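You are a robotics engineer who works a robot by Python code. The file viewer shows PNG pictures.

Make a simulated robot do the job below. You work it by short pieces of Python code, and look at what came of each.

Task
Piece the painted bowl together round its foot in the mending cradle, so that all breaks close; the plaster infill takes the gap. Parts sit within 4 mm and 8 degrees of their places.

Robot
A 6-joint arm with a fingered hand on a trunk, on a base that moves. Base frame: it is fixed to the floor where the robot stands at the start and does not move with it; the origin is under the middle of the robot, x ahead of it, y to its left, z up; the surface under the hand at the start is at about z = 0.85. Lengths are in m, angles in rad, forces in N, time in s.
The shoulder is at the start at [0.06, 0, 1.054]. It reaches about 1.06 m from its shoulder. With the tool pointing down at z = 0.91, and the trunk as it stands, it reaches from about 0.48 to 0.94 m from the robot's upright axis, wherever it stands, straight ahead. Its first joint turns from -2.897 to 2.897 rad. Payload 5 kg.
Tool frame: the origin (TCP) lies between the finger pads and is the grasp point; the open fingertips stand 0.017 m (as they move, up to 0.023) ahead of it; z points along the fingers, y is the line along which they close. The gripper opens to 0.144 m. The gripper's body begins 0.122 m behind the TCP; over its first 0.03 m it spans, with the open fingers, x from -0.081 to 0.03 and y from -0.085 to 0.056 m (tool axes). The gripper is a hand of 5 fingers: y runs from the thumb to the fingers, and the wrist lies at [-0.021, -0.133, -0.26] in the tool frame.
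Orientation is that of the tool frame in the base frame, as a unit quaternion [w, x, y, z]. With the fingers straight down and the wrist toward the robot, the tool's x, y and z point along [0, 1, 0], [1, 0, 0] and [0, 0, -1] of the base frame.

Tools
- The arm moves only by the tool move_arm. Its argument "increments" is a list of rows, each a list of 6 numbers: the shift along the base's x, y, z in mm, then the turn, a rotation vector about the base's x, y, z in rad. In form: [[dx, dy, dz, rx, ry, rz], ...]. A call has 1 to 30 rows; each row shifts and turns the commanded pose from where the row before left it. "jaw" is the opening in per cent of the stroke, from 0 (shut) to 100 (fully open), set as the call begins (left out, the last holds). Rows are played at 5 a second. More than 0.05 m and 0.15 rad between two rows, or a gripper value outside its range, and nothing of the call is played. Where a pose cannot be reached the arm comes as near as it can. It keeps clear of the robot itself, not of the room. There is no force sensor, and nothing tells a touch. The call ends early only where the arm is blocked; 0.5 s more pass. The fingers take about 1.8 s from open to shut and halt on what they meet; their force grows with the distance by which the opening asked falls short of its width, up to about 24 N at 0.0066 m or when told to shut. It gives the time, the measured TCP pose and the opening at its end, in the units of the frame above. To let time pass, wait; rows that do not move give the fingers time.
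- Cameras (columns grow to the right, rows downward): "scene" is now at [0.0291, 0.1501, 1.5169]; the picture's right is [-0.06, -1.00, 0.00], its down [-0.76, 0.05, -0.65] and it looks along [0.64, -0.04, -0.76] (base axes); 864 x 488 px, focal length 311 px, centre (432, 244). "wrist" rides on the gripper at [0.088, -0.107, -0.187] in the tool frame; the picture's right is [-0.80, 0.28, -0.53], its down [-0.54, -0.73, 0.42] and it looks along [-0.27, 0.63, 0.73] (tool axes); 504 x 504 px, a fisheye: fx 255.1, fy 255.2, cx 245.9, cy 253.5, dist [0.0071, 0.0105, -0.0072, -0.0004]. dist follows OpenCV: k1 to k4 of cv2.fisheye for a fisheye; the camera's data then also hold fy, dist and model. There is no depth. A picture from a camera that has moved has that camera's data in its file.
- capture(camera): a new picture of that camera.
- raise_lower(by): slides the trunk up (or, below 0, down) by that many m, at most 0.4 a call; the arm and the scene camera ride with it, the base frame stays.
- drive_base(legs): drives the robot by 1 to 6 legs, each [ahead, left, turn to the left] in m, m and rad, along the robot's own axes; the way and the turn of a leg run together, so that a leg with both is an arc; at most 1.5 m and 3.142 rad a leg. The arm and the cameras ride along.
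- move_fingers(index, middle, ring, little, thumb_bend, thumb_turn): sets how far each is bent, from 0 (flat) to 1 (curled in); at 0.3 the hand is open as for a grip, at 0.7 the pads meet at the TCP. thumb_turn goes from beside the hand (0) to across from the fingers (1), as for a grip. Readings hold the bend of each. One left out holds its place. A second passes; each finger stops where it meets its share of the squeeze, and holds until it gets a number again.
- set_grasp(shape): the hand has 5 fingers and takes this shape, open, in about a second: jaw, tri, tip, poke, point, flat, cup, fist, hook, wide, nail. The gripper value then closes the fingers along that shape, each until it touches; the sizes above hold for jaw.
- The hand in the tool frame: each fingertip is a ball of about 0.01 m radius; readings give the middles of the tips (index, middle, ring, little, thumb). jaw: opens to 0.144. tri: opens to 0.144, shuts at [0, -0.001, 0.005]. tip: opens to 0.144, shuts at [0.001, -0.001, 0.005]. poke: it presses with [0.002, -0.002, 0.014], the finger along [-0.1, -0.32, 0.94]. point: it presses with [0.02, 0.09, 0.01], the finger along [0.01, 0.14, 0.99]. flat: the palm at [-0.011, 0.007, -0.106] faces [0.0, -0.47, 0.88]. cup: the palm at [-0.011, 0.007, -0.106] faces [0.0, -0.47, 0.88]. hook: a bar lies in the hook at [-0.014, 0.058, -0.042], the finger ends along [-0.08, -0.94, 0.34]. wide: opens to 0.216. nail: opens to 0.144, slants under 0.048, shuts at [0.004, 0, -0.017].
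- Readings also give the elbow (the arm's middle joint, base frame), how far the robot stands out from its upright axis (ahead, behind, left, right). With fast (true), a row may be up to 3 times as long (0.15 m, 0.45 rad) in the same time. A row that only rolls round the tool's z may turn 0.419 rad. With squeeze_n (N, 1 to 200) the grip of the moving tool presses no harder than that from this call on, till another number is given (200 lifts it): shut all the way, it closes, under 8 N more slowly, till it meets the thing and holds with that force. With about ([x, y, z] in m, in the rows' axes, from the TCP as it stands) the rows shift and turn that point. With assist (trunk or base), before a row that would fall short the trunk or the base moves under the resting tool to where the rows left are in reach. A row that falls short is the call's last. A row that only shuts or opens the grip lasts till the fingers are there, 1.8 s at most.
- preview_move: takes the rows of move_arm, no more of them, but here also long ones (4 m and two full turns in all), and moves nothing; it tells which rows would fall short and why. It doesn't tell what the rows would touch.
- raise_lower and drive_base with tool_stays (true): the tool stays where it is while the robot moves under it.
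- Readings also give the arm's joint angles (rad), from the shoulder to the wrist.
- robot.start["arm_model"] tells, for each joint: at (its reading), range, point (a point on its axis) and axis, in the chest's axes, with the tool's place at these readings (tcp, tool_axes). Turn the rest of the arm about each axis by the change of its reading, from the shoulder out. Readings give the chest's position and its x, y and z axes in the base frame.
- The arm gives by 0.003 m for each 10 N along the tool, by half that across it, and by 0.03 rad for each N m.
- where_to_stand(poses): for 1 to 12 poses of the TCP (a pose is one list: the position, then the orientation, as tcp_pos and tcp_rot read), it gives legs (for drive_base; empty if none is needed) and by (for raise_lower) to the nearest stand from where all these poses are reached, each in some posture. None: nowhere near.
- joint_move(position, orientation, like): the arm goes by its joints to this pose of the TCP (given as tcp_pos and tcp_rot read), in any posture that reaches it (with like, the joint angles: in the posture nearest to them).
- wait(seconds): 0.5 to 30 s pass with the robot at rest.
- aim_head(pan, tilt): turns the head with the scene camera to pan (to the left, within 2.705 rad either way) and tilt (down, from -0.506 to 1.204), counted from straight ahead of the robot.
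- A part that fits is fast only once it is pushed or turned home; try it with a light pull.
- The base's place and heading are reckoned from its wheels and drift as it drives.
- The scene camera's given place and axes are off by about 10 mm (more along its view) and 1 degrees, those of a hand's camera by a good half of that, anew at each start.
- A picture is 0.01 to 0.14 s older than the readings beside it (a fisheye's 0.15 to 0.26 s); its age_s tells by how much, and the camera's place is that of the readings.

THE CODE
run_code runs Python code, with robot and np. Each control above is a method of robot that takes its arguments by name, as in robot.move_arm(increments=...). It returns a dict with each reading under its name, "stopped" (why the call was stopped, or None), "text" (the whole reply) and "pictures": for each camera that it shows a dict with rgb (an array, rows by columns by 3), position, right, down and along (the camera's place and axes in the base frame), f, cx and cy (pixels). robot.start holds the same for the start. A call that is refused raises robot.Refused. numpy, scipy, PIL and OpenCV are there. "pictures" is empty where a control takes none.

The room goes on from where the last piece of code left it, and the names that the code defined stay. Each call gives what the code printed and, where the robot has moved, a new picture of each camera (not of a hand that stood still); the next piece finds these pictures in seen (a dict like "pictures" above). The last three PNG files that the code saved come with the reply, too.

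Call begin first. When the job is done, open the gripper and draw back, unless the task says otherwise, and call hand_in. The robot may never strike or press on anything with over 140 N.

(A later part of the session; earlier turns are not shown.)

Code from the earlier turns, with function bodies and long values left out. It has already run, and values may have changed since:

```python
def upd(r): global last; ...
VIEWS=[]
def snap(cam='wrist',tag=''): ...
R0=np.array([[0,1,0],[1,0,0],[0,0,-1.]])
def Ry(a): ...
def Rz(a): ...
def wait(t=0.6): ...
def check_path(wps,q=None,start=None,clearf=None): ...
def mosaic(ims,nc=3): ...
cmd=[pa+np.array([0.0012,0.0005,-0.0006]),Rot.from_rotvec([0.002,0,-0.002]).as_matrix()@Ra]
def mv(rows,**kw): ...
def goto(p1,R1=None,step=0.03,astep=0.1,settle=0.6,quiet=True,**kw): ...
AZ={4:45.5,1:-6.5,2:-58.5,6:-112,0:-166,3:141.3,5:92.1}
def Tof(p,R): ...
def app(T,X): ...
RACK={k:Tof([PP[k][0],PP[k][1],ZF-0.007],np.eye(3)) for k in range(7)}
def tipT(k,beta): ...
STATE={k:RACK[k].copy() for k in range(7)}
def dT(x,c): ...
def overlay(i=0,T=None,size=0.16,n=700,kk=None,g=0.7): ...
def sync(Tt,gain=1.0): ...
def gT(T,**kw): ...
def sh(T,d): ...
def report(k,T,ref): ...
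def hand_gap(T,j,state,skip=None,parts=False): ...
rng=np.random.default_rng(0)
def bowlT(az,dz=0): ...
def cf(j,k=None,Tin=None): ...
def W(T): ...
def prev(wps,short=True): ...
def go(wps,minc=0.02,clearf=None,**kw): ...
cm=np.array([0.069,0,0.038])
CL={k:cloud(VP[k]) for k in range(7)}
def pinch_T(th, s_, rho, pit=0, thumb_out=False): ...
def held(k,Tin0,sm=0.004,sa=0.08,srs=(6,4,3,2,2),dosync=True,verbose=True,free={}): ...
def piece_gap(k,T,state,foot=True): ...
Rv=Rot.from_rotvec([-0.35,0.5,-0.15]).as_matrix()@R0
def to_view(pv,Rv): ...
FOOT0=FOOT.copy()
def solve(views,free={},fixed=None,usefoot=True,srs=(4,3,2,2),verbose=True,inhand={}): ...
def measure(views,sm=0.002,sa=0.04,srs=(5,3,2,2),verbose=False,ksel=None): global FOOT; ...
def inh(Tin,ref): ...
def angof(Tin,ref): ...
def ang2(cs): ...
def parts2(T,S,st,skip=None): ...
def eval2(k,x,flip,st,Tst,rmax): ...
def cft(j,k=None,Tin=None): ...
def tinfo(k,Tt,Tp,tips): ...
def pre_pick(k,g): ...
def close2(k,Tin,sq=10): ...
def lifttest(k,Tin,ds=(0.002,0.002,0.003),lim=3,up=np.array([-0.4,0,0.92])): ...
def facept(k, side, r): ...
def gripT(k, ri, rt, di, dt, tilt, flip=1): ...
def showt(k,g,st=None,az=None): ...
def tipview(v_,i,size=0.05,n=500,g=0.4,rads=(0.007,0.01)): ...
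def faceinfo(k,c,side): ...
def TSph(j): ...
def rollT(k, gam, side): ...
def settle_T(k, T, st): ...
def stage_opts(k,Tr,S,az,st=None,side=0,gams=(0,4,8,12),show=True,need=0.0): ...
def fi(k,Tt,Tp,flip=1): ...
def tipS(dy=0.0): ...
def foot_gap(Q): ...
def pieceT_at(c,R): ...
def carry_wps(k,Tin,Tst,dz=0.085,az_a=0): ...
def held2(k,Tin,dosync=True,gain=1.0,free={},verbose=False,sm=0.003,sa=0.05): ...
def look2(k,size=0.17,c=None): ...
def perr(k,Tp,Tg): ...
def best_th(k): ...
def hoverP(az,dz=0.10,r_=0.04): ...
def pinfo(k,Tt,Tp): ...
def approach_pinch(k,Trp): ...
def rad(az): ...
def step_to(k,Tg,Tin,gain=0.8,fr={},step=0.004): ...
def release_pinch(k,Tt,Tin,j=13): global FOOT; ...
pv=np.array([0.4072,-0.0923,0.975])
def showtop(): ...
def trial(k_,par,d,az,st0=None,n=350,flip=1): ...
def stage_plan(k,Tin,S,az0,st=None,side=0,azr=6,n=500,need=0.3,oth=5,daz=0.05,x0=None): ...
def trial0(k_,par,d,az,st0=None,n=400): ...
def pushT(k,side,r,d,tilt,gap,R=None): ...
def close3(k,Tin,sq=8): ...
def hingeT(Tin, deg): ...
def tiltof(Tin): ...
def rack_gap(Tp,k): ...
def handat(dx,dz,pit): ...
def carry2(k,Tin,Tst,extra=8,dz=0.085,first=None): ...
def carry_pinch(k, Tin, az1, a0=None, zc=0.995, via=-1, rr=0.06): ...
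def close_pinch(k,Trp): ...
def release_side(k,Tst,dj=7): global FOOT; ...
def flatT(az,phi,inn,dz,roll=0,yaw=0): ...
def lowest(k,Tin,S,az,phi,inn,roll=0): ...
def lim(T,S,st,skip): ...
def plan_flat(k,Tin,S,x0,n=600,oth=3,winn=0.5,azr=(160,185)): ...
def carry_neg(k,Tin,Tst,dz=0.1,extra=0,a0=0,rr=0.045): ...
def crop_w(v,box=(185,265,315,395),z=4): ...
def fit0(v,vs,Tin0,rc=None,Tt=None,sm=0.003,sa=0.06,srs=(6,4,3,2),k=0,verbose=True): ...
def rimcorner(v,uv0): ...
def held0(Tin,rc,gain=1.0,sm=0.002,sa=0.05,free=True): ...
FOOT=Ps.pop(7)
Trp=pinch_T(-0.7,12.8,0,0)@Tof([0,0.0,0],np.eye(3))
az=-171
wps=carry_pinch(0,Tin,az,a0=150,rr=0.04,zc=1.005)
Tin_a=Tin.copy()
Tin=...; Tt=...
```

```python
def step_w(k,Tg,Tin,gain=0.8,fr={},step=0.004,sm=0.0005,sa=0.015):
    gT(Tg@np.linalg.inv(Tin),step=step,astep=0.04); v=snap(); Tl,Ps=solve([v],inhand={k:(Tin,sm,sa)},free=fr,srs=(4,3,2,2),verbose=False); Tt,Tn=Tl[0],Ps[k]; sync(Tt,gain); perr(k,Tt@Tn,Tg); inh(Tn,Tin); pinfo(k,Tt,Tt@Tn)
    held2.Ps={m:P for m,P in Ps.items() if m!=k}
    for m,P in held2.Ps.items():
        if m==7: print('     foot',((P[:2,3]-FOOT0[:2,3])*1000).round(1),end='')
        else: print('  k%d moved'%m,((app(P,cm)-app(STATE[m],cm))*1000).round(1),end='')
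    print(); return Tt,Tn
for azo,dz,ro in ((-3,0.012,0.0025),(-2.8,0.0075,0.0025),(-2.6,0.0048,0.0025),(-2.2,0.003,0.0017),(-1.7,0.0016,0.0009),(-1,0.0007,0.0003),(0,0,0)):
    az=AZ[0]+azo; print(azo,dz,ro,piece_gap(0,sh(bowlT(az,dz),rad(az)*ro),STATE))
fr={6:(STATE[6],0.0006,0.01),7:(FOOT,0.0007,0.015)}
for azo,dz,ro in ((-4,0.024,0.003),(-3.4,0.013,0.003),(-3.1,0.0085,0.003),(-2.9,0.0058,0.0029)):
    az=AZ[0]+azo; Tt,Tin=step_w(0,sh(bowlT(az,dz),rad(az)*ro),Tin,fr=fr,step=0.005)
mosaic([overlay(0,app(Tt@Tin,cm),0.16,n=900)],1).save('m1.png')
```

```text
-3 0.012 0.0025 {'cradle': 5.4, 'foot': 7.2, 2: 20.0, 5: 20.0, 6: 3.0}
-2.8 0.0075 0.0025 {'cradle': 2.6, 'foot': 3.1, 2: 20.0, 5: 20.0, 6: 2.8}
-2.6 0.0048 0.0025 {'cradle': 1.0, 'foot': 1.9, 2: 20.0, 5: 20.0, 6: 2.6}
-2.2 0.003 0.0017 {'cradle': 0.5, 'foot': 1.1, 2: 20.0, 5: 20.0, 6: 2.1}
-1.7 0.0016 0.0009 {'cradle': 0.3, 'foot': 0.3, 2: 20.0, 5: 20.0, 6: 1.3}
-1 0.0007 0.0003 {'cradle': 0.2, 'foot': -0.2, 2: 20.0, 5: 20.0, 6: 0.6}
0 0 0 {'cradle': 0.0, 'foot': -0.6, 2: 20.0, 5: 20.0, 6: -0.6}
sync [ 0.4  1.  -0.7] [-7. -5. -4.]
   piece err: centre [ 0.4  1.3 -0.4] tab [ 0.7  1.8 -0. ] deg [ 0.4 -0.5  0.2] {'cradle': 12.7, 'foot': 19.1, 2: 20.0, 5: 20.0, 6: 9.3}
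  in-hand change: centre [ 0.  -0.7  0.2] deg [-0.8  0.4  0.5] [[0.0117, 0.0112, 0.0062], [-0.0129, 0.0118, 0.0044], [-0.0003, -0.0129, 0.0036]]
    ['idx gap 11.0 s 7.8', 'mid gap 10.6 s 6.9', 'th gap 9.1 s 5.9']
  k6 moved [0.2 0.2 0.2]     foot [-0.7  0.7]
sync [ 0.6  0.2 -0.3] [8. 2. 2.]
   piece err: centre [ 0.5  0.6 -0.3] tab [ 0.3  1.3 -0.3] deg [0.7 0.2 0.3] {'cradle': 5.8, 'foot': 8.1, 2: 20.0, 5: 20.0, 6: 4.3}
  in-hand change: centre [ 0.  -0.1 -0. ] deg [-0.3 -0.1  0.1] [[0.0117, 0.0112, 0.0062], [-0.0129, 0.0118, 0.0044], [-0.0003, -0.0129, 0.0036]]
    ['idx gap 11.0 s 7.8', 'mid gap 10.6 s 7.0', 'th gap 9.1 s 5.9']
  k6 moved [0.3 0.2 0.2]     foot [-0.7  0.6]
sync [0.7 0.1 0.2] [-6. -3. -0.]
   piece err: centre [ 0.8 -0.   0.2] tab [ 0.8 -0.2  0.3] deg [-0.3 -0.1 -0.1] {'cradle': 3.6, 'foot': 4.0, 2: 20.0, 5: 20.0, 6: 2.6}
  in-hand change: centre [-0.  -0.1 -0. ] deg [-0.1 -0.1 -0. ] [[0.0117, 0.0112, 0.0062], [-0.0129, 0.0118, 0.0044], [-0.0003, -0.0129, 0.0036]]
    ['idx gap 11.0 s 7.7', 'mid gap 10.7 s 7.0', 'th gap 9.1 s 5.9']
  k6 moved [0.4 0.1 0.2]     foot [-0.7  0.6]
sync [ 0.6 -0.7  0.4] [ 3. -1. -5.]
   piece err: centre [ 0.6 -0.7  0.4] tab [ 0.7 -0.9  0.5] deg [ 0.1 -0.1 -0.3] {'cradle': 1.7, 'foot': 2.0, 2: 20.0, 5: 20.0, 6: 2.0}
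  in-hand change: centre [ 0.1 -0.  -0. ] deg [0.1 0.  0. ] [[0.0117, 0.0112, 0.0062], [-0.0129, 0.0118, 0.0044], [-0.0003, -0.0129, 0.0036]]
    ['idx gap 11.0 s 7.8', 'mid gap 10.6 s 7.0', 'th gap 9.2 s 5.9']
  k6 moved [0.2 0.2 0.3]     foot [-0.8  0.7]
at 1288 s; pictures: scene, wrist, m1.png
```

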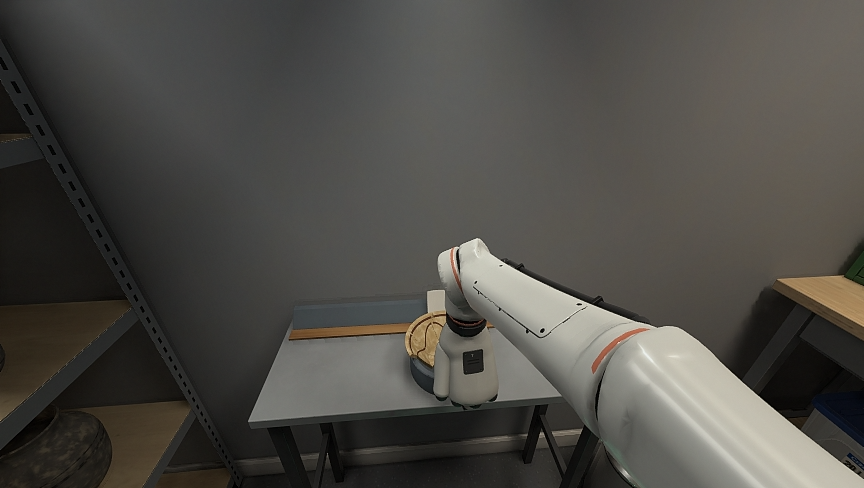

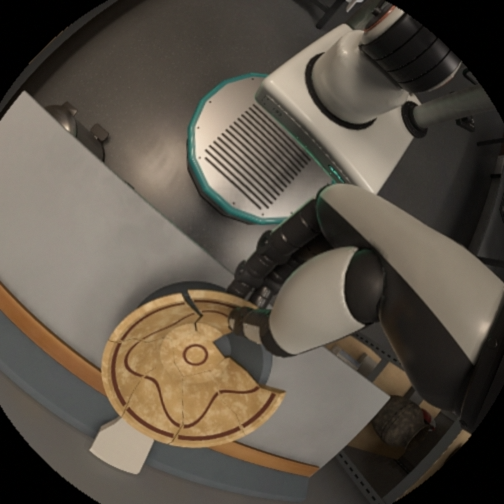

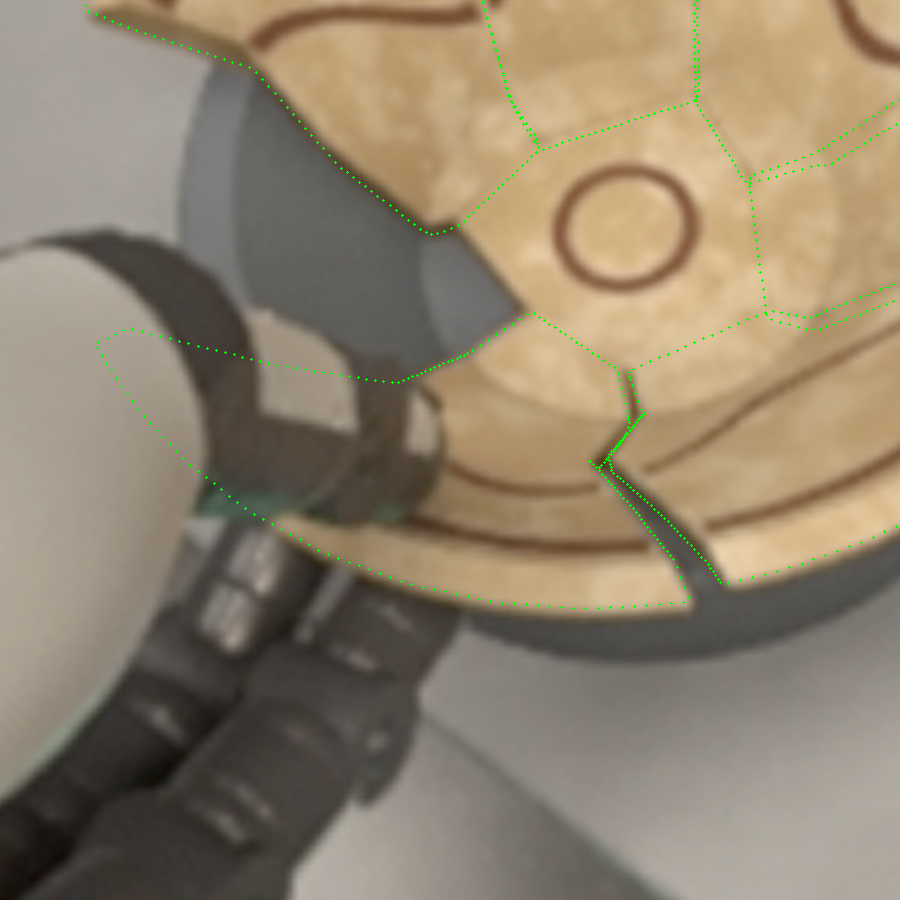

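```python
fr={6:(STATE[6],0.0008,0.012),7:(FOOT,0.001,0.02)}
for azo,dz,ro in ((-2.3,0.0035,0.0017),(-1.7,0.0018,0.0008),(-1.0,0.0007,0.0002),(-0.3,0.0004,0.0)):
    az=AZ[0]+azo; Tt,Tin=step_w(0,sh(bowlT(az,dz),rad(az)*ro),Tin,fr=fr,step=0.003)
mosaic([overlay(0,app(Tt@Tin,cm),0.16,n=900),overlay(0,app(Tt@Tin,cm),0.16,n=900,kk=[])],2).save('m1.png')
```

```text
sync [-0.5 -0.4  0.8] [ 1. -1.  4.]
   piece err: centre [-0.1 -0.7  0.7] tab [-0.  -1.2  0.7] deg [-0.3 -0.1 -0.5] {'cradle': 0.8, 'foot': 1.1, 2: 20.0, 5: 20.0, 6: 1.3}
  in-hand change: centre [-0.2  0.5 -0.2] deg [ 0.3 -0.1 -0.7] [[0.0117, 0.0112, 0.0062], [-0.0132, 0.0124, 0.0059], [-0.0003, -0.0129, 0.0036]]
    ['idx gap 11.0 s 7.6', 'mid gap 11.4 s 8.1', 'th gap 9.1 s 5.6']
  k6 moved [0.3 0.1 0.4]     foot [-0.7  0.6]
sync [-0.   0.2 -0.3] [-5. -0. -2.]
   piece err: centre [-0.1 -0.1 -0.4] tab [-0.1 -0.4 -0.5] deg [-0.3  0.1 -0.1] {'cradle': 0.0, 'foot': 0.3, 2: 20.0, 5: 20.0, 6: 1.1}
  in-hand change: centre [ 0.1  0.1 -0.1] deg [ 0.  -0.1 -0. ] [[0.0117, 0.0112, 0.0062], [-0.0132, 0.0124, 0.0059], [-0.0003, -0.0129, 0.0036]]
    ['idx gap 11.0 s 7.6', 'mid gap 11.3 s 8.1', 'th gap 9.1 s 5.5']
  k6 moved [0.4 0.2 0.1]     foot [-0.7  0.7]
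sync [-0.6 -0.1  0.1] [-2.  2.  1.]
   piece err: centre [-0.5  0.1  0.1] tab [-0.3  0.1  0.3] deg [-0.2 -0.4  0.2] {'cradle': -0.2, 'foot': 0.0, 2: 20.0, 5: 20.0, 6: 0.7}
  in-hand change: centre [-0.2 -0.2  0.1] deg [0.2 0.5 0.2] [[0.0117, 0.0112, 0.0062], [-0.0132, 0.0124, 0.0059], [-0.0003, -0.0129, 0.0036]]
    ['idx gap 11.0 s 7.4', 'mid gap 11.3 s 7.9', 'th gap 9.1 s 5.5']
  k6 moved [0.2 0.2 0.3]     foot [-0.7  0.7]
sync [-0.9  0.5 -0.1] [5. 2. 1.]
   piece err: centre [-0.7  0.8 -0. ] tab [-0.4  1.3  0.3] deg [ 0.5 -0.4  0.2] {'cradle': -0.3, 'foot': -0.2, 2: 20.0, 5: 20.0, 6: 0.8}
  in-hand change: centre [-0.3 -0.2  0.1] deg [-0.1  0.6  0.2] [[0.0117, 0.0112, 0.0062], [-0.0132, 0.0124, 0.0059], [-0.0003, -0.0129, 0.0036]]
    ['idx gap 11.0 s 7.1', 'mid gap 11.2 s 7.7', 'th gap 9.1 s 5.5']
  k6 moved [0.2 0.2 0.3]     foot [-0.7  0.6]
at 1293 s; pictures: scene, wrist, m1.png
```

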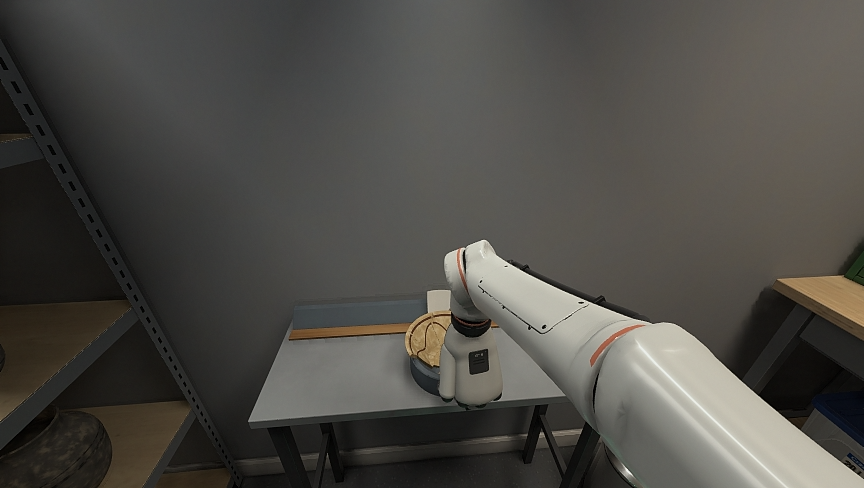

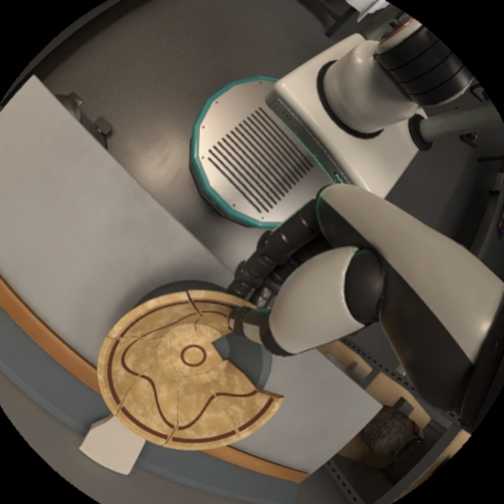

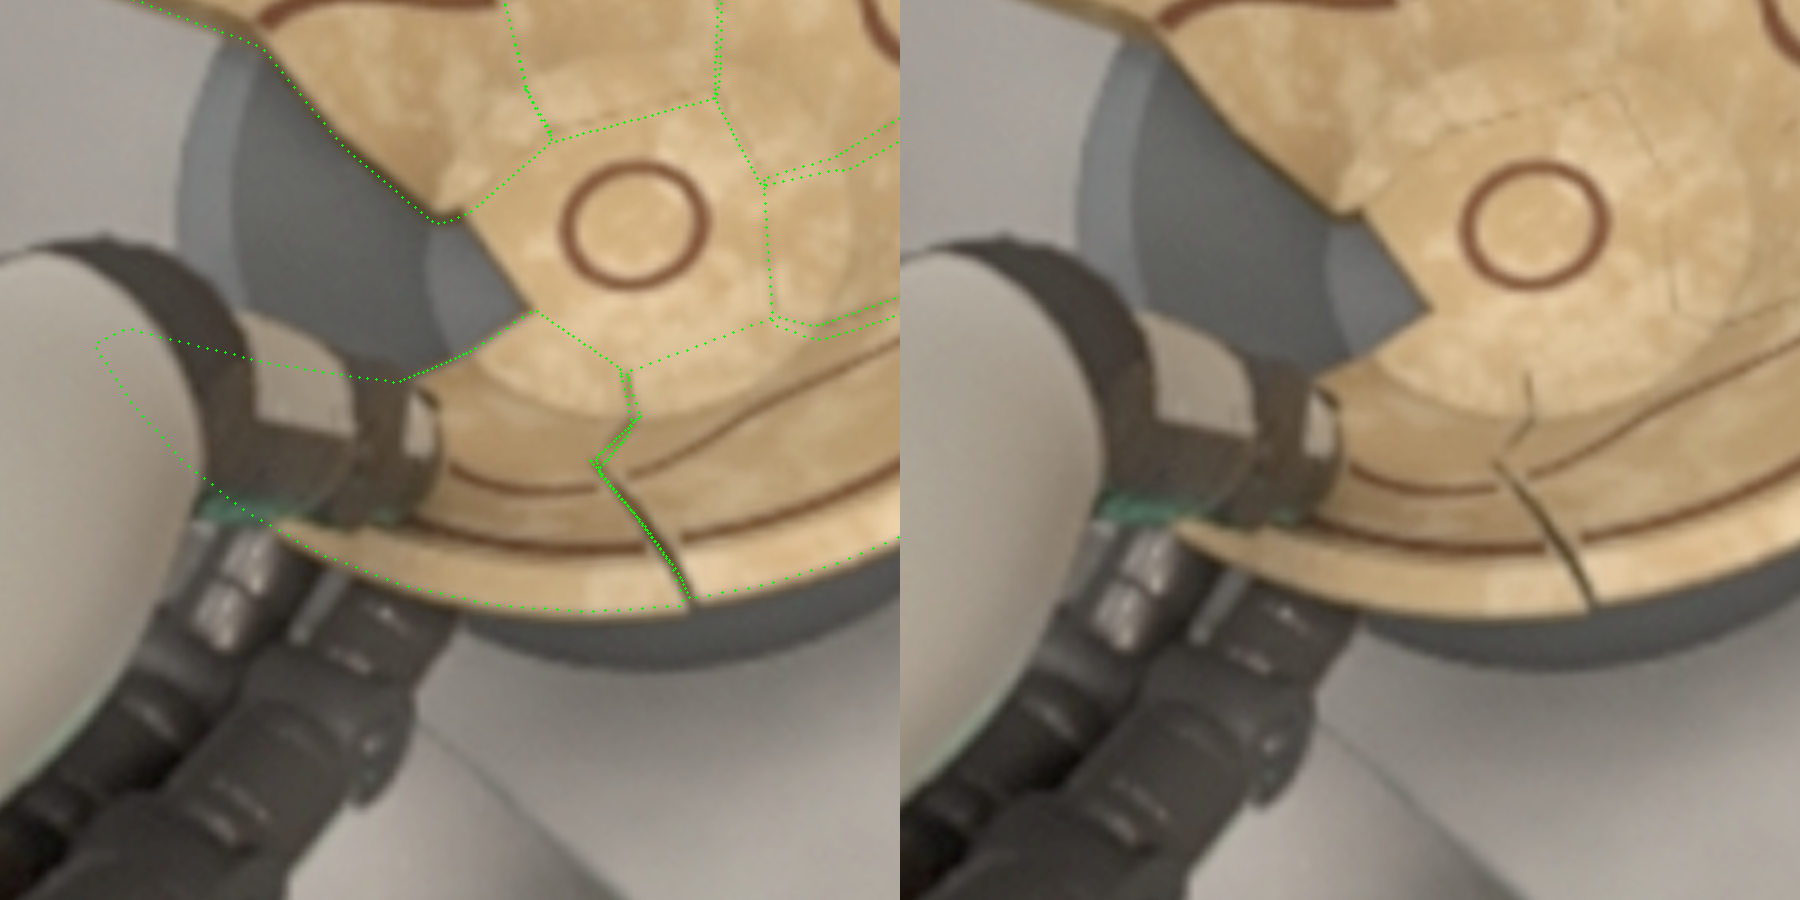

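```python
fr={6:(STATE[6],0.001,0.015),7:(FOOT,0.001,0.02),2:(STATE[2],0.001,0.015)}
for azo,dz,ro in ((0.3,0.0007,0.0),(0.8,0.0007,0.0)):
    az=AZ[0]+azo; Tt,Tin=step_w(0,sh(bowlT(az,dz),rad(az)*ro),Tin,fr=fr,step=0.003)
mosaic([overlay(0,app(Tt@Tin,cm),0.2,n=900),overlay(0,app(Tt@Tin,cm),0.2,n=900,kk=[])],2).save('m1.png')
```

```text
sync [-0.2  0.6  0. ] [-0.  4.  2.]
   piece err: centre [-0.6  0.6 -0.1] tab [-0.9  1.2 -0.3] deg [0.4 0.4 0.5] {'cradle': -0.5, 'foot': 0.0, 2: 20.0, 5: 20.0, 6: -0.9}
  in-hand change: centre [ 0.2 -0.  -0. ] deg [-0.4 -0.1  0.4] [[0.0117, 0.0112, 0.0062], [-0.0132, 0.0124, 0.0059], [-0.0003, -0.0129, 0.0036]]
    ['idx gap 10.9 s 7.1', 'mid gap 11.1 s 7.9', 'th gap 9.3 s 5.6']
  k6 moved [0.3 0.3 0.3]     foot [-0.7  0.7]  k2 moved [-0.2 -0.1  0.5]
sync [ 0.5 -0.4 -0.4] [-3. -0. -0.]
   piece err: centre [ 0.1 -0.  -0.3] tab [-0.3  1.  -0.5] deg [0.7 0.4 0.9] {'cradle': -0.1, 'foot': -0.8, 2: 20.0, 5: 20.0, 6: -2.5}
  in-hand change: centre [ 0.2 -0.6  0.1] deg [-1.  -0.2  0.9] [[0.0117, 0.0112, 0.0062], [-0.0132, 0.0124, 0.0059], [-0.0003, -0.0129, 0.0036]]
    ['idx gap 10.9 s 7.2', 'mid gap 11.1 s 8.5', 'th gap 9.3 s 5.8']
  k6 moved [ 1.  -0.1  0.6]     foot [-0.6  0.7]  k2 moved [-0.2 -0.   0.7]
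at 1295 s; pictures: scene, wrist, m1.png
```

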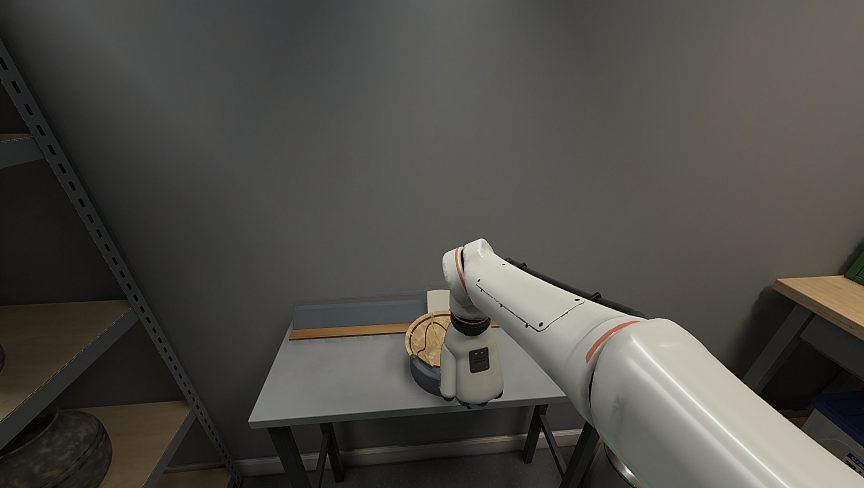

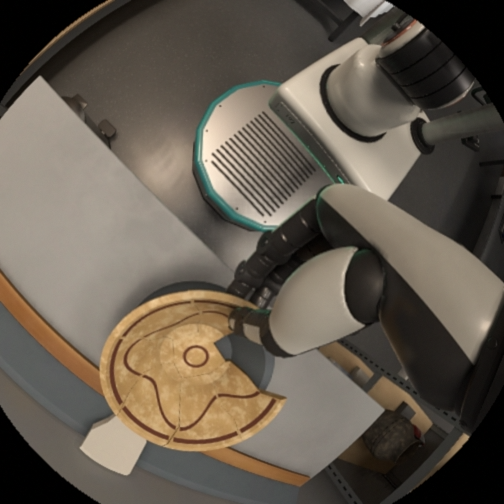

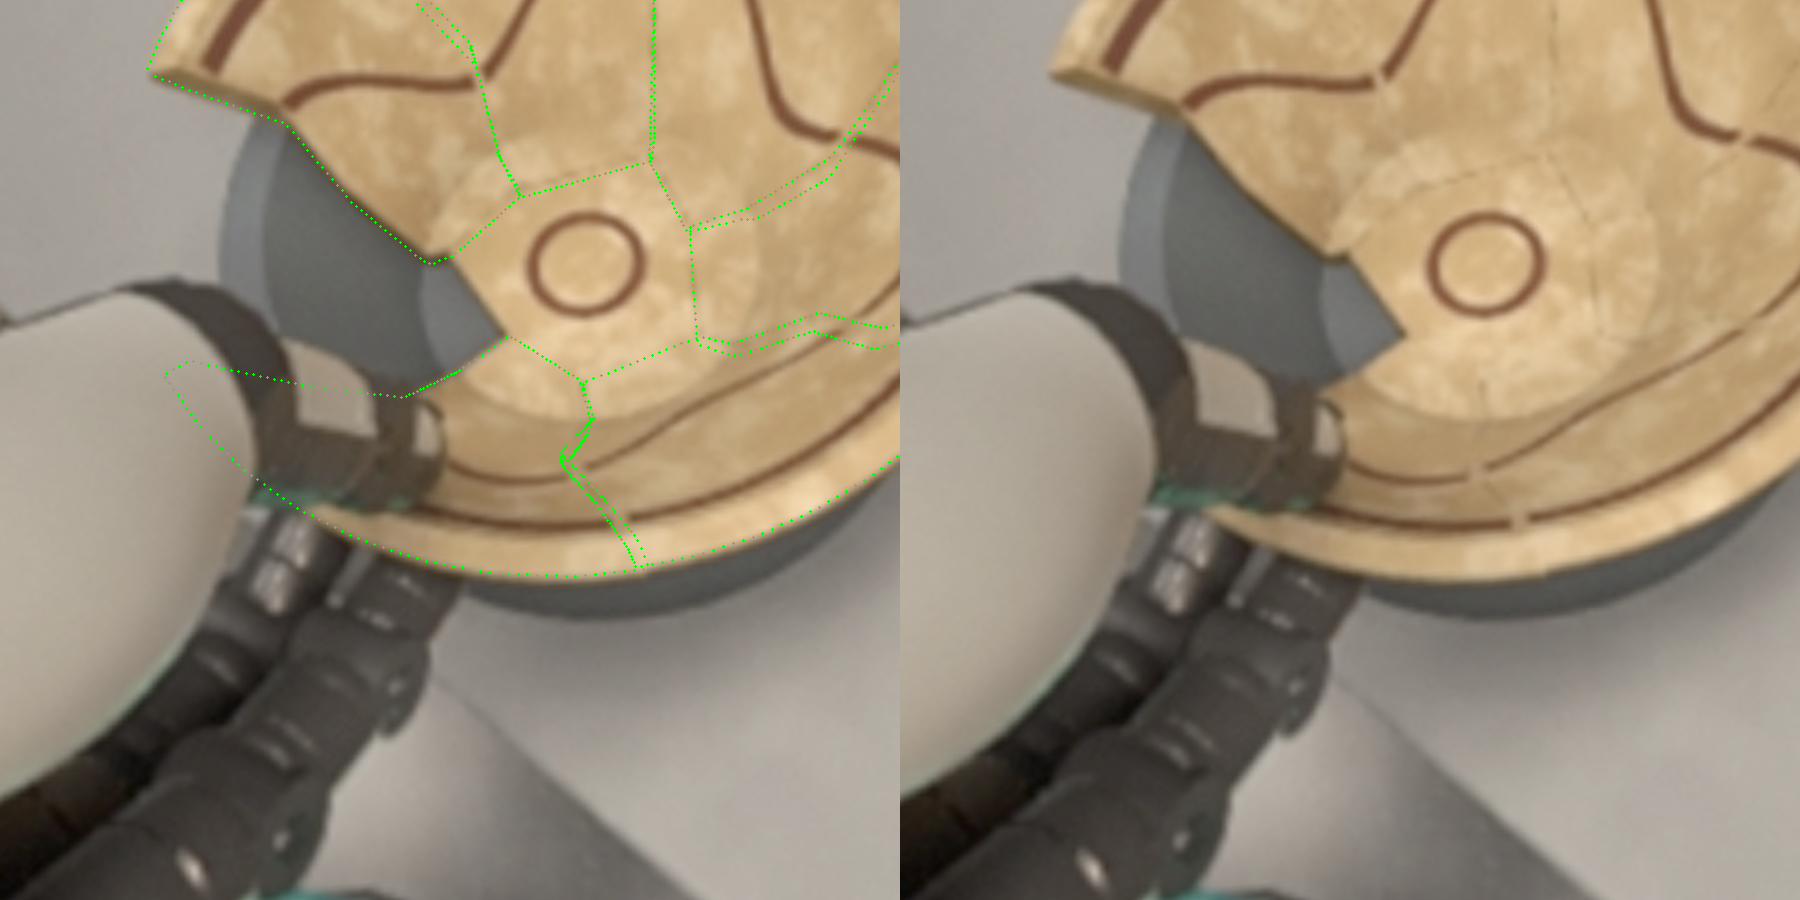

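```python
for m in (6,2): STATE[m]=held2.Ps[m]
release_pinch(0,Tt,Tin); v_b=snap()
wps=[(np.array([0.35,0.04,1.03]),Rz(-140)@Ry(30)@R0),(np.array([0.39,-0.03,1.03]),Rz(-110)@Ry(30)@R0)]
go(wps,minc=0.015,clearf=cf(13))
pv2=pv+[-0.02,0.045,0.02]
to_view(pv2,Rv); v=snap(); vs=snap('scene'); Tl=measure([v,vs,v_b]); sync(Tl[0]); showtop()
```

```text
['idx gap 18.1 s 6.6', 'mid gap 17.5 s 8.1', 'th gap 18.1 s 6.9']
k 0 heel shift [ 0.5 -0.3  0. ] turn deg [ 0.  -0.3 -0.1] rim [0.3106 0.048  0.9401] minz 0.8702
err mm [ 1.1 -4.9  2.5] mrad [ 1. -7. -1.]
foot off mm [-0.9  0.3] deg 0.9
 k 1 centre [-0.9  0.1 -0.6] heel [-1.4  0.2 -0.3] rim [-0.5 -0.  -1.1] deg [ 0.1  0.8 -0. ] max vertex 1.5
 k 4 centre [-0.6  0.2  0.1] heel [-0.6  0.4  0.1] rim [-0.5  0.1  0. ] deg [0.3 0.1 0. ] max vertex 0.8
 k 2 centre [-0.7 -0.4 -0.5] heel [-1.1 -0.6 -0.3] rim [-0.3 -0.2 -0.9] deg [-0.4  0.7  0. ] max vertex 1.3
 k 6 centre [-0.   0.4  0.1] heel [ 0.2 -0.2 -0. ] rim [-0.2  1.   0.3] deg [-0.4 -0.3  0.8] max vertex 1.3
 k 5 centre [-0.3 -0.1  0.5] heel [-0.1 -0.   0.3] rim [-0.5 -0.3  0.7] deg [-0.1 -0.3 -0.4] max vertex 1.1
 k 0 centre [0.8 1.5 1.3] heel [1.  0.6 1.1] rim [0.5 2.6 1.5] deg [-0.5 -0.4  1.5] max vertex 3.5
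sync [ 1.4 -1.1  1.3] [-1.  7. -6.]
at 1311 s; pictures: scene, wrist, m1.png
```

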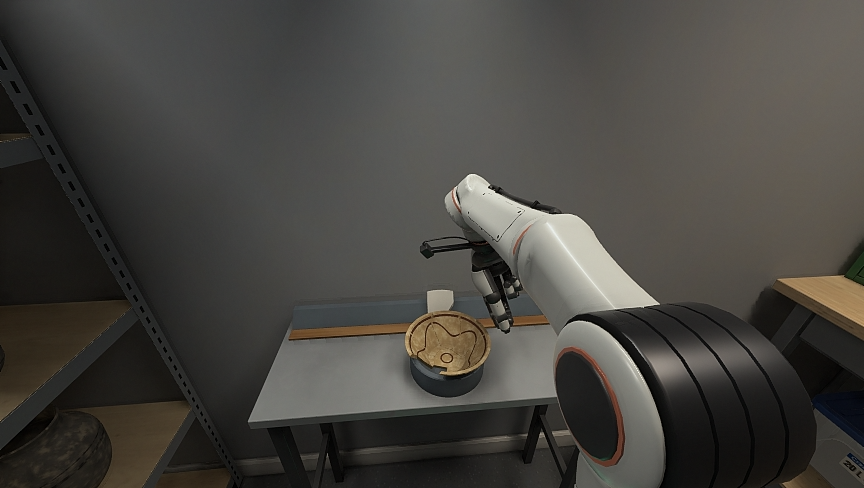

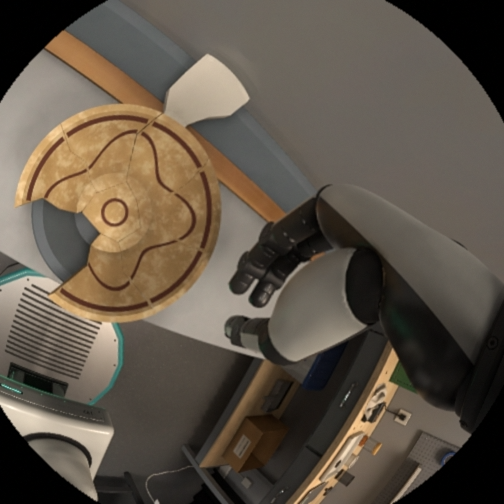

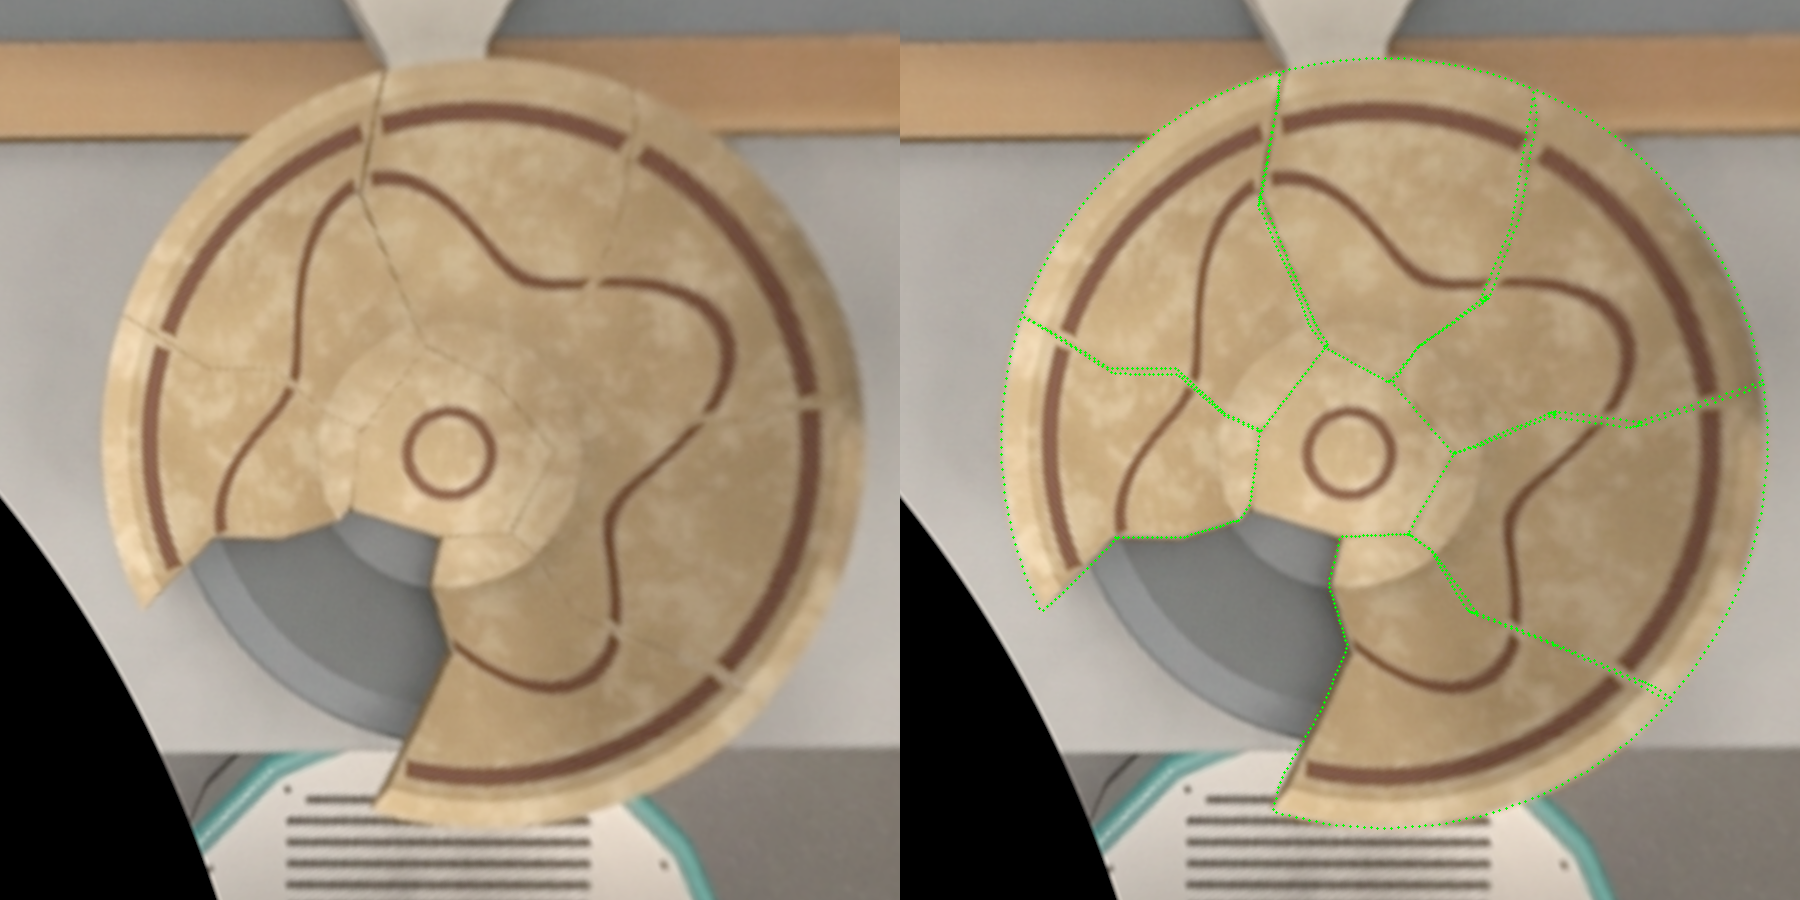

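```python
fi.__defaults__=(1,)
for da in (-1,-0.5,0,0.5,1,1.5):
    print(da,piece_gap(3,bowlT(AZ[3]+da),STATE))
print(CL[3].mean(0)); report(3,STATE[3],RACK[3])
for par in ((84,84,6,3,25),(88,88,6,3,25),(90,90,6,3,25),(88,88,6,3,20),(88,88,6,3,15),(90,90,6,3,18),(92,91,6,3,18)):
    g=gripT(3,*par); print(par,g['A'].round(0),'hinge',g['hinge'].round(4),'jc %.0f'%g['jc'],lim(STATE[3]@g['Tr'],TSph(g['jo']),STATE,3))
```

```text
-1 {'cradle': -0.0, 'foot': -1.4, 0: 1.3, 4: 20.0, 5: -1.2, 6: 20.0}
-0.5 {'cradle': -0.0, 'foot': -1.3, 0: 1.0, 4: 20.0, 5: -0.6, 6: 20.0}
0 {'cradle': 0.0, 'foot': -1.3, 0: 0.6, 4: 20.0, 5: 0.1, 6: 20.0}
0.5 {'cradle': -0.0, 'foot': -1.4, 0: 0.1, 4: 20.0, 5: 0.6, 6: 20.0}
1 {'cradle': -0.0, 'foot': -1.4, 0: -0.5, 4: 20.0, 5: 1.1, 6: 20.0}
1.5 {'cradle': -0.0, 'foot': -1.4, 0: -1.0, 4: 20.0, 5: 1.5, 6: 20.0}
[0.0677 0.0012 0.0368]
k 3 heel shift [0. 0. 0.] turn deg [0. 0. 0.] rim [0.6058 0.0749 0.9311] minz 0.862
(84, 84, 6, 3, 25) [3. 3.] hinge [0.0752 0.     0.0526] jc 49 {'rack': (0, 2.9), 1: (11, -3.9), 2: (11, -1.0), 4: (12, 14.9)}
(88, 88, 6, 3, 25) [3. 3.] hinge [0.0797 0.     0.0578] jc 49 {'rack': (0, 7.3), 1: (11, 1.9), 2: (11, 4.4)}
(90, 90, 6, 3, 25) [3. 3.] hinge [0.0819 0.     0.0603] jc 49 {'rack': (0, 9.9), 1: (11, 5.1), 2: (11, 7.4)}
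(88, 88, 6, 3, 20) [3. 3.] hinge [0.0797 0.     0.0578] jc 49 {'wall': (20, 1.6), 'rack': (0, 7.3), 1: (11, 9.3), 2: (11, 11.3)}
(88, 88, 6, 3, 15) [3. 3.] hinge [0.0797 0.     0.0578] jc 49 {'wall': (20, -16.4), 'rack': (0, 7.4)}
(90, 90, 6, 3, 18) [3. 3.] hinge [0.0819 0.     0.0603] jc 49 {'wall': (20, -7.8), 'rack': (0, 9.9)}
(92, 91, 6, 3, 18) [1. 2.] hinge [0.0836 0.     0.0622] jc 49 {'wall': (20, -8.3), 'rack': (0, 12.5)}
at 1311 s; pictures: none, as the robot has not moved
```

```python
def slotT(x): return bowlT(x[0])@Tof([x[2]/1000,x[3]/1000,x[4]/1000],np.eye(3))@tipT(3,x[1])
def plan_slot(Tin,S,x0,n=500,oth=2,pg_=0.3,fixaz=True):
    iT=np.linalg.inv(Tin)
    def cost(x):
        T=slotT(x); pr=parts2(T@iT,S,STATE,3); pg=piece_gap(3,T,STATE); up=(app(T,cm)[2]-0.8702-cm[2])*1000
        c=up+0.7*x[4]+3*sum(max(0,(oth if m in (0,5,'cradle') else 6)-v_) for m,v_ in pr.items())+6*sum(max(0,pg_-v_) for v_ in pg.values())
        return c,T,pr,pg,up
    x=np.array(x0,float); best=cost(x)
    for it in range(n):
        y=x+rng.normal(size=5)*[0 if fixaz else 0.5,1.5,0.7,0 if fixaz else 0.4,0.8]*(1 if it<n*0.6 else 0.35)*(rng.random(5)<0.6); y[4]=max(y[4],0); c_=cost(y)
        if c_[0]<best[0]: x,best=y,c_
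    plan_slot.x=x; print('x',x.round(1),'cost %.1f com up %.1f'%(best[0],best[4]),best[2],best[3],'tool tilt %.0f'%np.degrees(np.arccos(-(best[1]@iT)[2,2]))); return best[1]
for par in ((90,90,6,3,22.5),(92,92,6,3,22.5),(87,87,6,3,22)):
    g=gripT(3,*par); Ti=np.linalg.inv(g['Tr']); print(par,lim(STATE[3]@g['Tr'],TSph(g['jo']),STATE,3))
    T=plan_slot(Ti,TSph(g['jc']+4),[AZ[3]+0.3,14,4,0,2],n=300)
```

```text
(90, 90, 6, 3, 22.5) {'wall': (20, 8.5), 'rack': (0, 9.9), 1: (11, 8.8), 2: (11, 10.9)}
x [141.6  16.  -10.8   0.    5.4] cost 17.9 com up 14.1 {'cradle': 23.1, 0: 19.4, 1: 30.3, 4: 13.3, 5: 2.0} {'cradle': 5.4, 'foot': 0.4, 0: 2.3, 1: 20.0, 2: 20.0, 4: 16.4, 5: 2.7, 6: 18.6} tool tilt 38
(92, 92, 6, 3, 22.5) {'wall': (20, 6.3), 'rack': (0, 12.5), 1: (11, 12.0), 2: (11, 14.1)}
x [141.6  16.4  -8.9   0.    5.3] cost 17.9 com up 14.2 {'cradle': 26.1, 0: 20.0, 1: 33.9, 4: 16.0, 5: 2.0} {'cradle': 5.3, 'foot': 0.3, 0: 1.9, 1: 20.0, 2: 20.0, 4: 17.5, 5: 2.3, 6: 19.3} tool tilt 38
(87, 87, 6, 3, 22) {'wall': (20, 10.0), 'rack': (0, 6.1), 1: (11, 4.8), 2: (11, 6.9)}
x [141.6  12.9 -15.6   0.    5.3] cost 16.4 com up 12.7 {'cradle': 17.9, 0: 16.6, 1: 30.3, 4: 10.6, 5: 2.0} {'cradle': 5.3, 'foot': 0.3, 0: 2.6, 1: 20.0, 2: 20.0, 4: 14.2, 5: 4.3, 6: 16.8} tool tilt 34
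at 1311 s; pictures: none, as the robot has not moved
```

```python
g=gripT(3,90,90,6,3,22.5); S=TSph(g['jc']+4); T=slotT([141.6,14,3.5,0,1]); print(lim(T@g['Tr'],S,STATE,3),piece_gap(3,T,STATE))
print([(i,S[i].round(3).tolist()) for i in (2,3,11,12,25,32,13)])
for tilt in (22.5,15,8,0):
    g_=gripT(3,90,90,6,3,tilt); Ti=np.linalg.inv(g_['Tr'])
    T=plan_slot(Ti,S,[AZ[3]+0.3,16,4,0,2],n=250); print('    ',tilt,lim(T@g_['Tr'],S,STATE,3))
```

```text
{0: (1, 4.1), 5: (25, -8.4)} {'cradle': -0.5, 'foot': 0.9, 0: 1.2, 4: 20.0, 5: -2.1, 6: 20.0}
[(2, [0.002, 0.061, -0.01, 0.01]), (3, [0.004, 0.062, -0.046, 0.011]), (11, [-0.058, 0.033, -0.057, 0.011]), (12, [-0.054, -0.003, -0.058, 0.011]), (25, [0.001, 0.055, -0.002, 0.01]), (32, [0.0, -0.056, -0.007, 0.012]), (13, [0.0, -0.062, -0.018, 0.012])]
x [141.6  18.6  -8.9   0.    5.3] cost 18.8 com up 15.1 {'cradle': 23.4, 0: 22.3, 1: 25.8, 4: 11.5, 5: 2.0} {'cradle': 5.3, 'foot': 0.3, 0: 2.2, 1: 20.0, 2: 20.0, 4: 17.3, 5: 2.5, 6: 19.3} tool tilt 40
     22.5 {4: (2, 11.5), 5: (0, 2.0)}
x [141.6  17.7  -9.6   0.    5.3] cost 18.4 com up 14.7 {'cradle': 23.3, 0: 21.3, 4: 13.5, 5: 2.0} {'cradle': 5.3, 'foot': 0.3, 0: 2.1, 1: 20.0, 2: 20.0, 4: 16.9, 5: 2.5, 6: 19.0} tool tilt 32
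     15 {4: (2, 13.5), 5: (0, 2.0)}
x [141.6  20.   -8.4   0.    5.3] cost 19.4 com up 15.7 {'cradle': 23.6, 0: 24.1, 4: 13.2, 5: 2.0} {'cradle': 5.3, 'foot': 0.3, 0: 2.2, 1: 20.0, 2: 20.0, 4: 17.6, 5: 2.7, 6: 19.5} tool tilt 28
     8 {4: (2, 13.2), 5: (25, 2.0)}
x [141.6  24.5  -6.6   0.    5.6] cost 21.4 com up 17.5 {'cradle': 24.3, 0: 30.0, 4: 11.2, 5: 2.0} {'cradle': 5.6, 'foot': 0.6, 0: 2.5, 1: 20.0, 2: 20.0, 4: 18.6, 5: 3.0, 6: 20.0} tool tilt 25
     0 {4: (2, 11.2), 5: (25, 2.0)}
at 1311 s; pictures: none, as the robot has not moved
```

```python
def slotT(x): return bowlT(AZ[3]+0.3)@dT(np.r_[x[0]/1000,x[1]/1000,x[2]/1000,np.radians(x[3]),-np.radians(x[4]),np.radians(x[5])],np.array([0.03,0,0]))
def plan_slot(Tin,S,x0,n=500,oth=2,pg_=0.3):
    iT=np.linalg.inv(Tin); low=CL[3][CL[3][:,2]<0.002][::3]
    def cost(x):
        T=slotT(x); pr=parts2(T@iT,S,STATE,3); pg=piece_gap(3,T,STATE); up=(app(T,cm)[2]-0.8702-cm[2])*1000; tz=(app(T,low)[:,2].min()-0.8702)*1000
        c=up+0.8*tz+0.3*abs(x[1])+0.2*abs(x[5])+1.0*max(0,-x[0])+3*sum(max(0,(oth if m in (0,5,'cradle') else 6)-v_) for m,v_ in pr.items())+6*sum(max(0,pg_-v_) for v_ in pg.values())
        return c,T,pr,pg,up,tz
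    x=np.array(x0,float); best=cost(x)
    for it in range(n):
        y=x+rng.normal(size=6)*[0.8,0.5,0.8,1,1.5,0.8]*(1 if it<n*0.6 else 0.35)*(rng.random(6)<0.5); c_=cost(y)
        if c_[0]<best[0]: x,best=y,c_
    plan_slot.x=x; print('x',x.round(1),'cost %.1f com up %.1f tab z %.1f'%(best[0],best[4],best[5]),best[2],best[3],'tool tilt %.0f'%np.degrees(np.arccos(-(best[1]@iT)[2,2]))); return best[1]
for par in ((90,90,6,3,22.5),(92,92,5,3,22.5)):
    g=gripT(3,*par); Ti=np.linalg.inv(g['Tr'])
    for x0 in ([4,0,2,0,20,0],[6,0,3,0,28,0]):
        T=plan_slot(Ti,S,x0,n=350)
```

```text
x [ 3.1 -0.1  2.3  0.1 18.5 -0.2] cost 13.0 com up 12.7 tab z 0.3 {'cradle': 27.2, 0: 6.7, 4: 24.8, 5: 3.0} {'cradle': 0.3, 'foot': 0.4, 0: 0.3, 4: 20.0, 5: 0.3, 6: 20.0} tool tilt 41
x [ 5.7 -0.3  2.8 -0.7 20.3 -0.1] cost 14.4 com up 14.0 tab z 0.4 {'cradle': 29.4, 0: 6.8, 4: 26.3, 5: 4.6} {'cradle': 0.3, 'foot': 2.7, 0: 0.3, 4: 20.0, 5: 0.3, 6: 20.0} tool tilt 43
x [ 4.4  0.   2.   1.2 18.  -0.1] cost 12.5 com up 12.2 tab z 0.3 {'cradle': 29.8, 0: 7.4, 4: 27.2, 5: 2.0} {'cradle': 0.3, 'foot': 1.6, 0: 0.3, 4: 20.0, 5: 0.3, 6: 20.0} tool tilt 40
x [ 2.7  0.3  2.4  2.2 18.6  0. ] cost 13.6 com up 12.8 tab z 0.9 {'cradle': 29.6, 0: 10.4, 4: 24.9, 5: 2.7} {'cradle': 0.9, 'foot': 0.3, 0: 0.3, 4: 20.0, 5: 0.3, 6: 20.0} tool tilt 41
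at 1311 s; pictures: none, as the robot has not moved
```

```python
g=gripT(3,90.5,90.5,6,3,22.5); Tg=STATE[3]@g['Tr']; back=-Tg[:3,2]
for d in (0.08,0.045,0.028,0.012,0): print(d,lim(sh(Tg,back*d),TSph(g['jo']),STATE,None))
goto(cmd[0]+[0,-0.01,0.05]); upd(robot.set_grasp(shape='tip')); mv([[0]*6]*2,jaw=float(g['jo']),squeeze_n=200); wait(0.8)
wps=[W(sh(Tg,back*0.08+[-0.03,0,0.05])),W(sh(Tg,back*0.08+[0,0,0.02])),W(sh(Tg,back*0.045))]
print(check_path(wps,start=cmd,clearf=cft(g['jo'])),prev(wps+[W(Tg)]))
```

```text
0.08 {}
0.045 {}
0.028 {}
0.012 {'wall': (20, 12.5), 3: (1, 5.9)}
0 {'wall': (20, 7.9), 'rack': (0, 10.5), 1: (11, 9.6), 2: (11, 11.7), 3: (1, 3.3)}
{'clear': 0.0251, 'ikerr': 0.0, 'jump': 0.13, 'm5': 1.58, 'q': array([-0.3621,  0.4035,  0.    ,  1.4407, -1.2236,  1.5755,  1.8479])} every row is in reach
at 1316 s; pictures: scene, wrist
```

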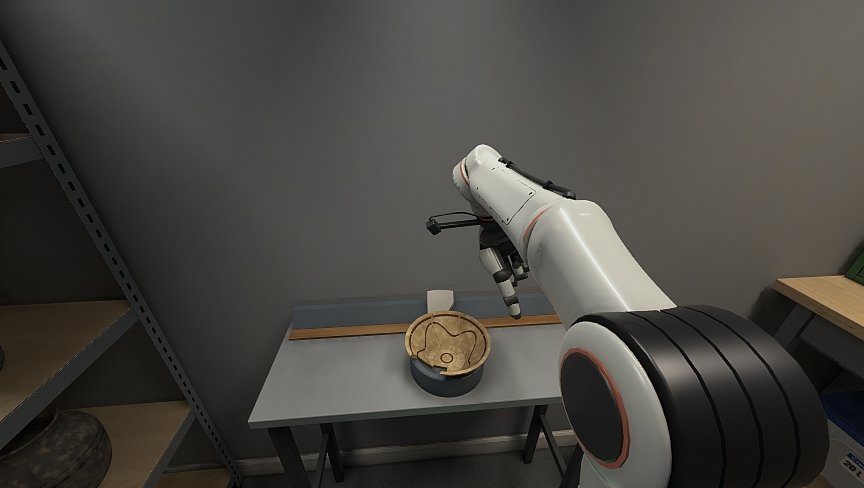

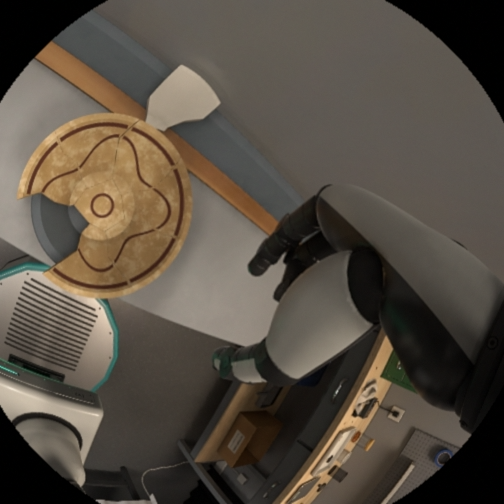

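```python
go(wps[:1],minc=0.015,clearf=cft(g['jo']))
P=pre_pick(3,g); vs=snap('scene'); v=VIEWS[-2]; Tl,Ps=solve([v,vs],free={3:(P,0.002,0.03)},verbose=True); report(3,Ps[3],STATE[3]); look2(3,0.17)
```

```text
k 3 heel shift [ 0.1 -1.   0.6] turn deg [-0.3  0.2 -0.4] rim [0.6061 0.0738 0.9315] minz 0.8624
sync [ 0.9 -3.2  0. ] [-2.  4. -6.]
obs [(0, 0, 15, 0.6), (0, 4, 17, 0.4), (0, 5, 123, 0.5), (0, 6, 2, 1.9), (0, 7, 28, 0.3), (0, 3, 67, 0.3), (0, -1, 17, 0.2), (1, 0, 21, 0.9), (1, 1, 37, 0.5), (1, 4, 73, 0.5), (1, 5, 47, 0.4), (1, 7, 42, 0.3), (1, -1, 42, 0.2)]
cam corr [[-1.5, -0.0, -0.8, 2.4, -0.9, 0.9], [0.3, -0.1, -0.1, -0.0, 0.4, -0.0]]
piece 3 shift mm [ 0.  -0.1 -0. ] turn deg [-0. -0. -0.] sd [0.3 1.  1.7 0.8 0.4 0.4]
k 3 heel shift [ 0.1 -1.1  0.5] turn deg [-0.4  0.2 -0.5] rim [0.6061 0.0738 0.9314] minz 0.8624
at 1324 s; pictures: scene, wrist, m1.png
```

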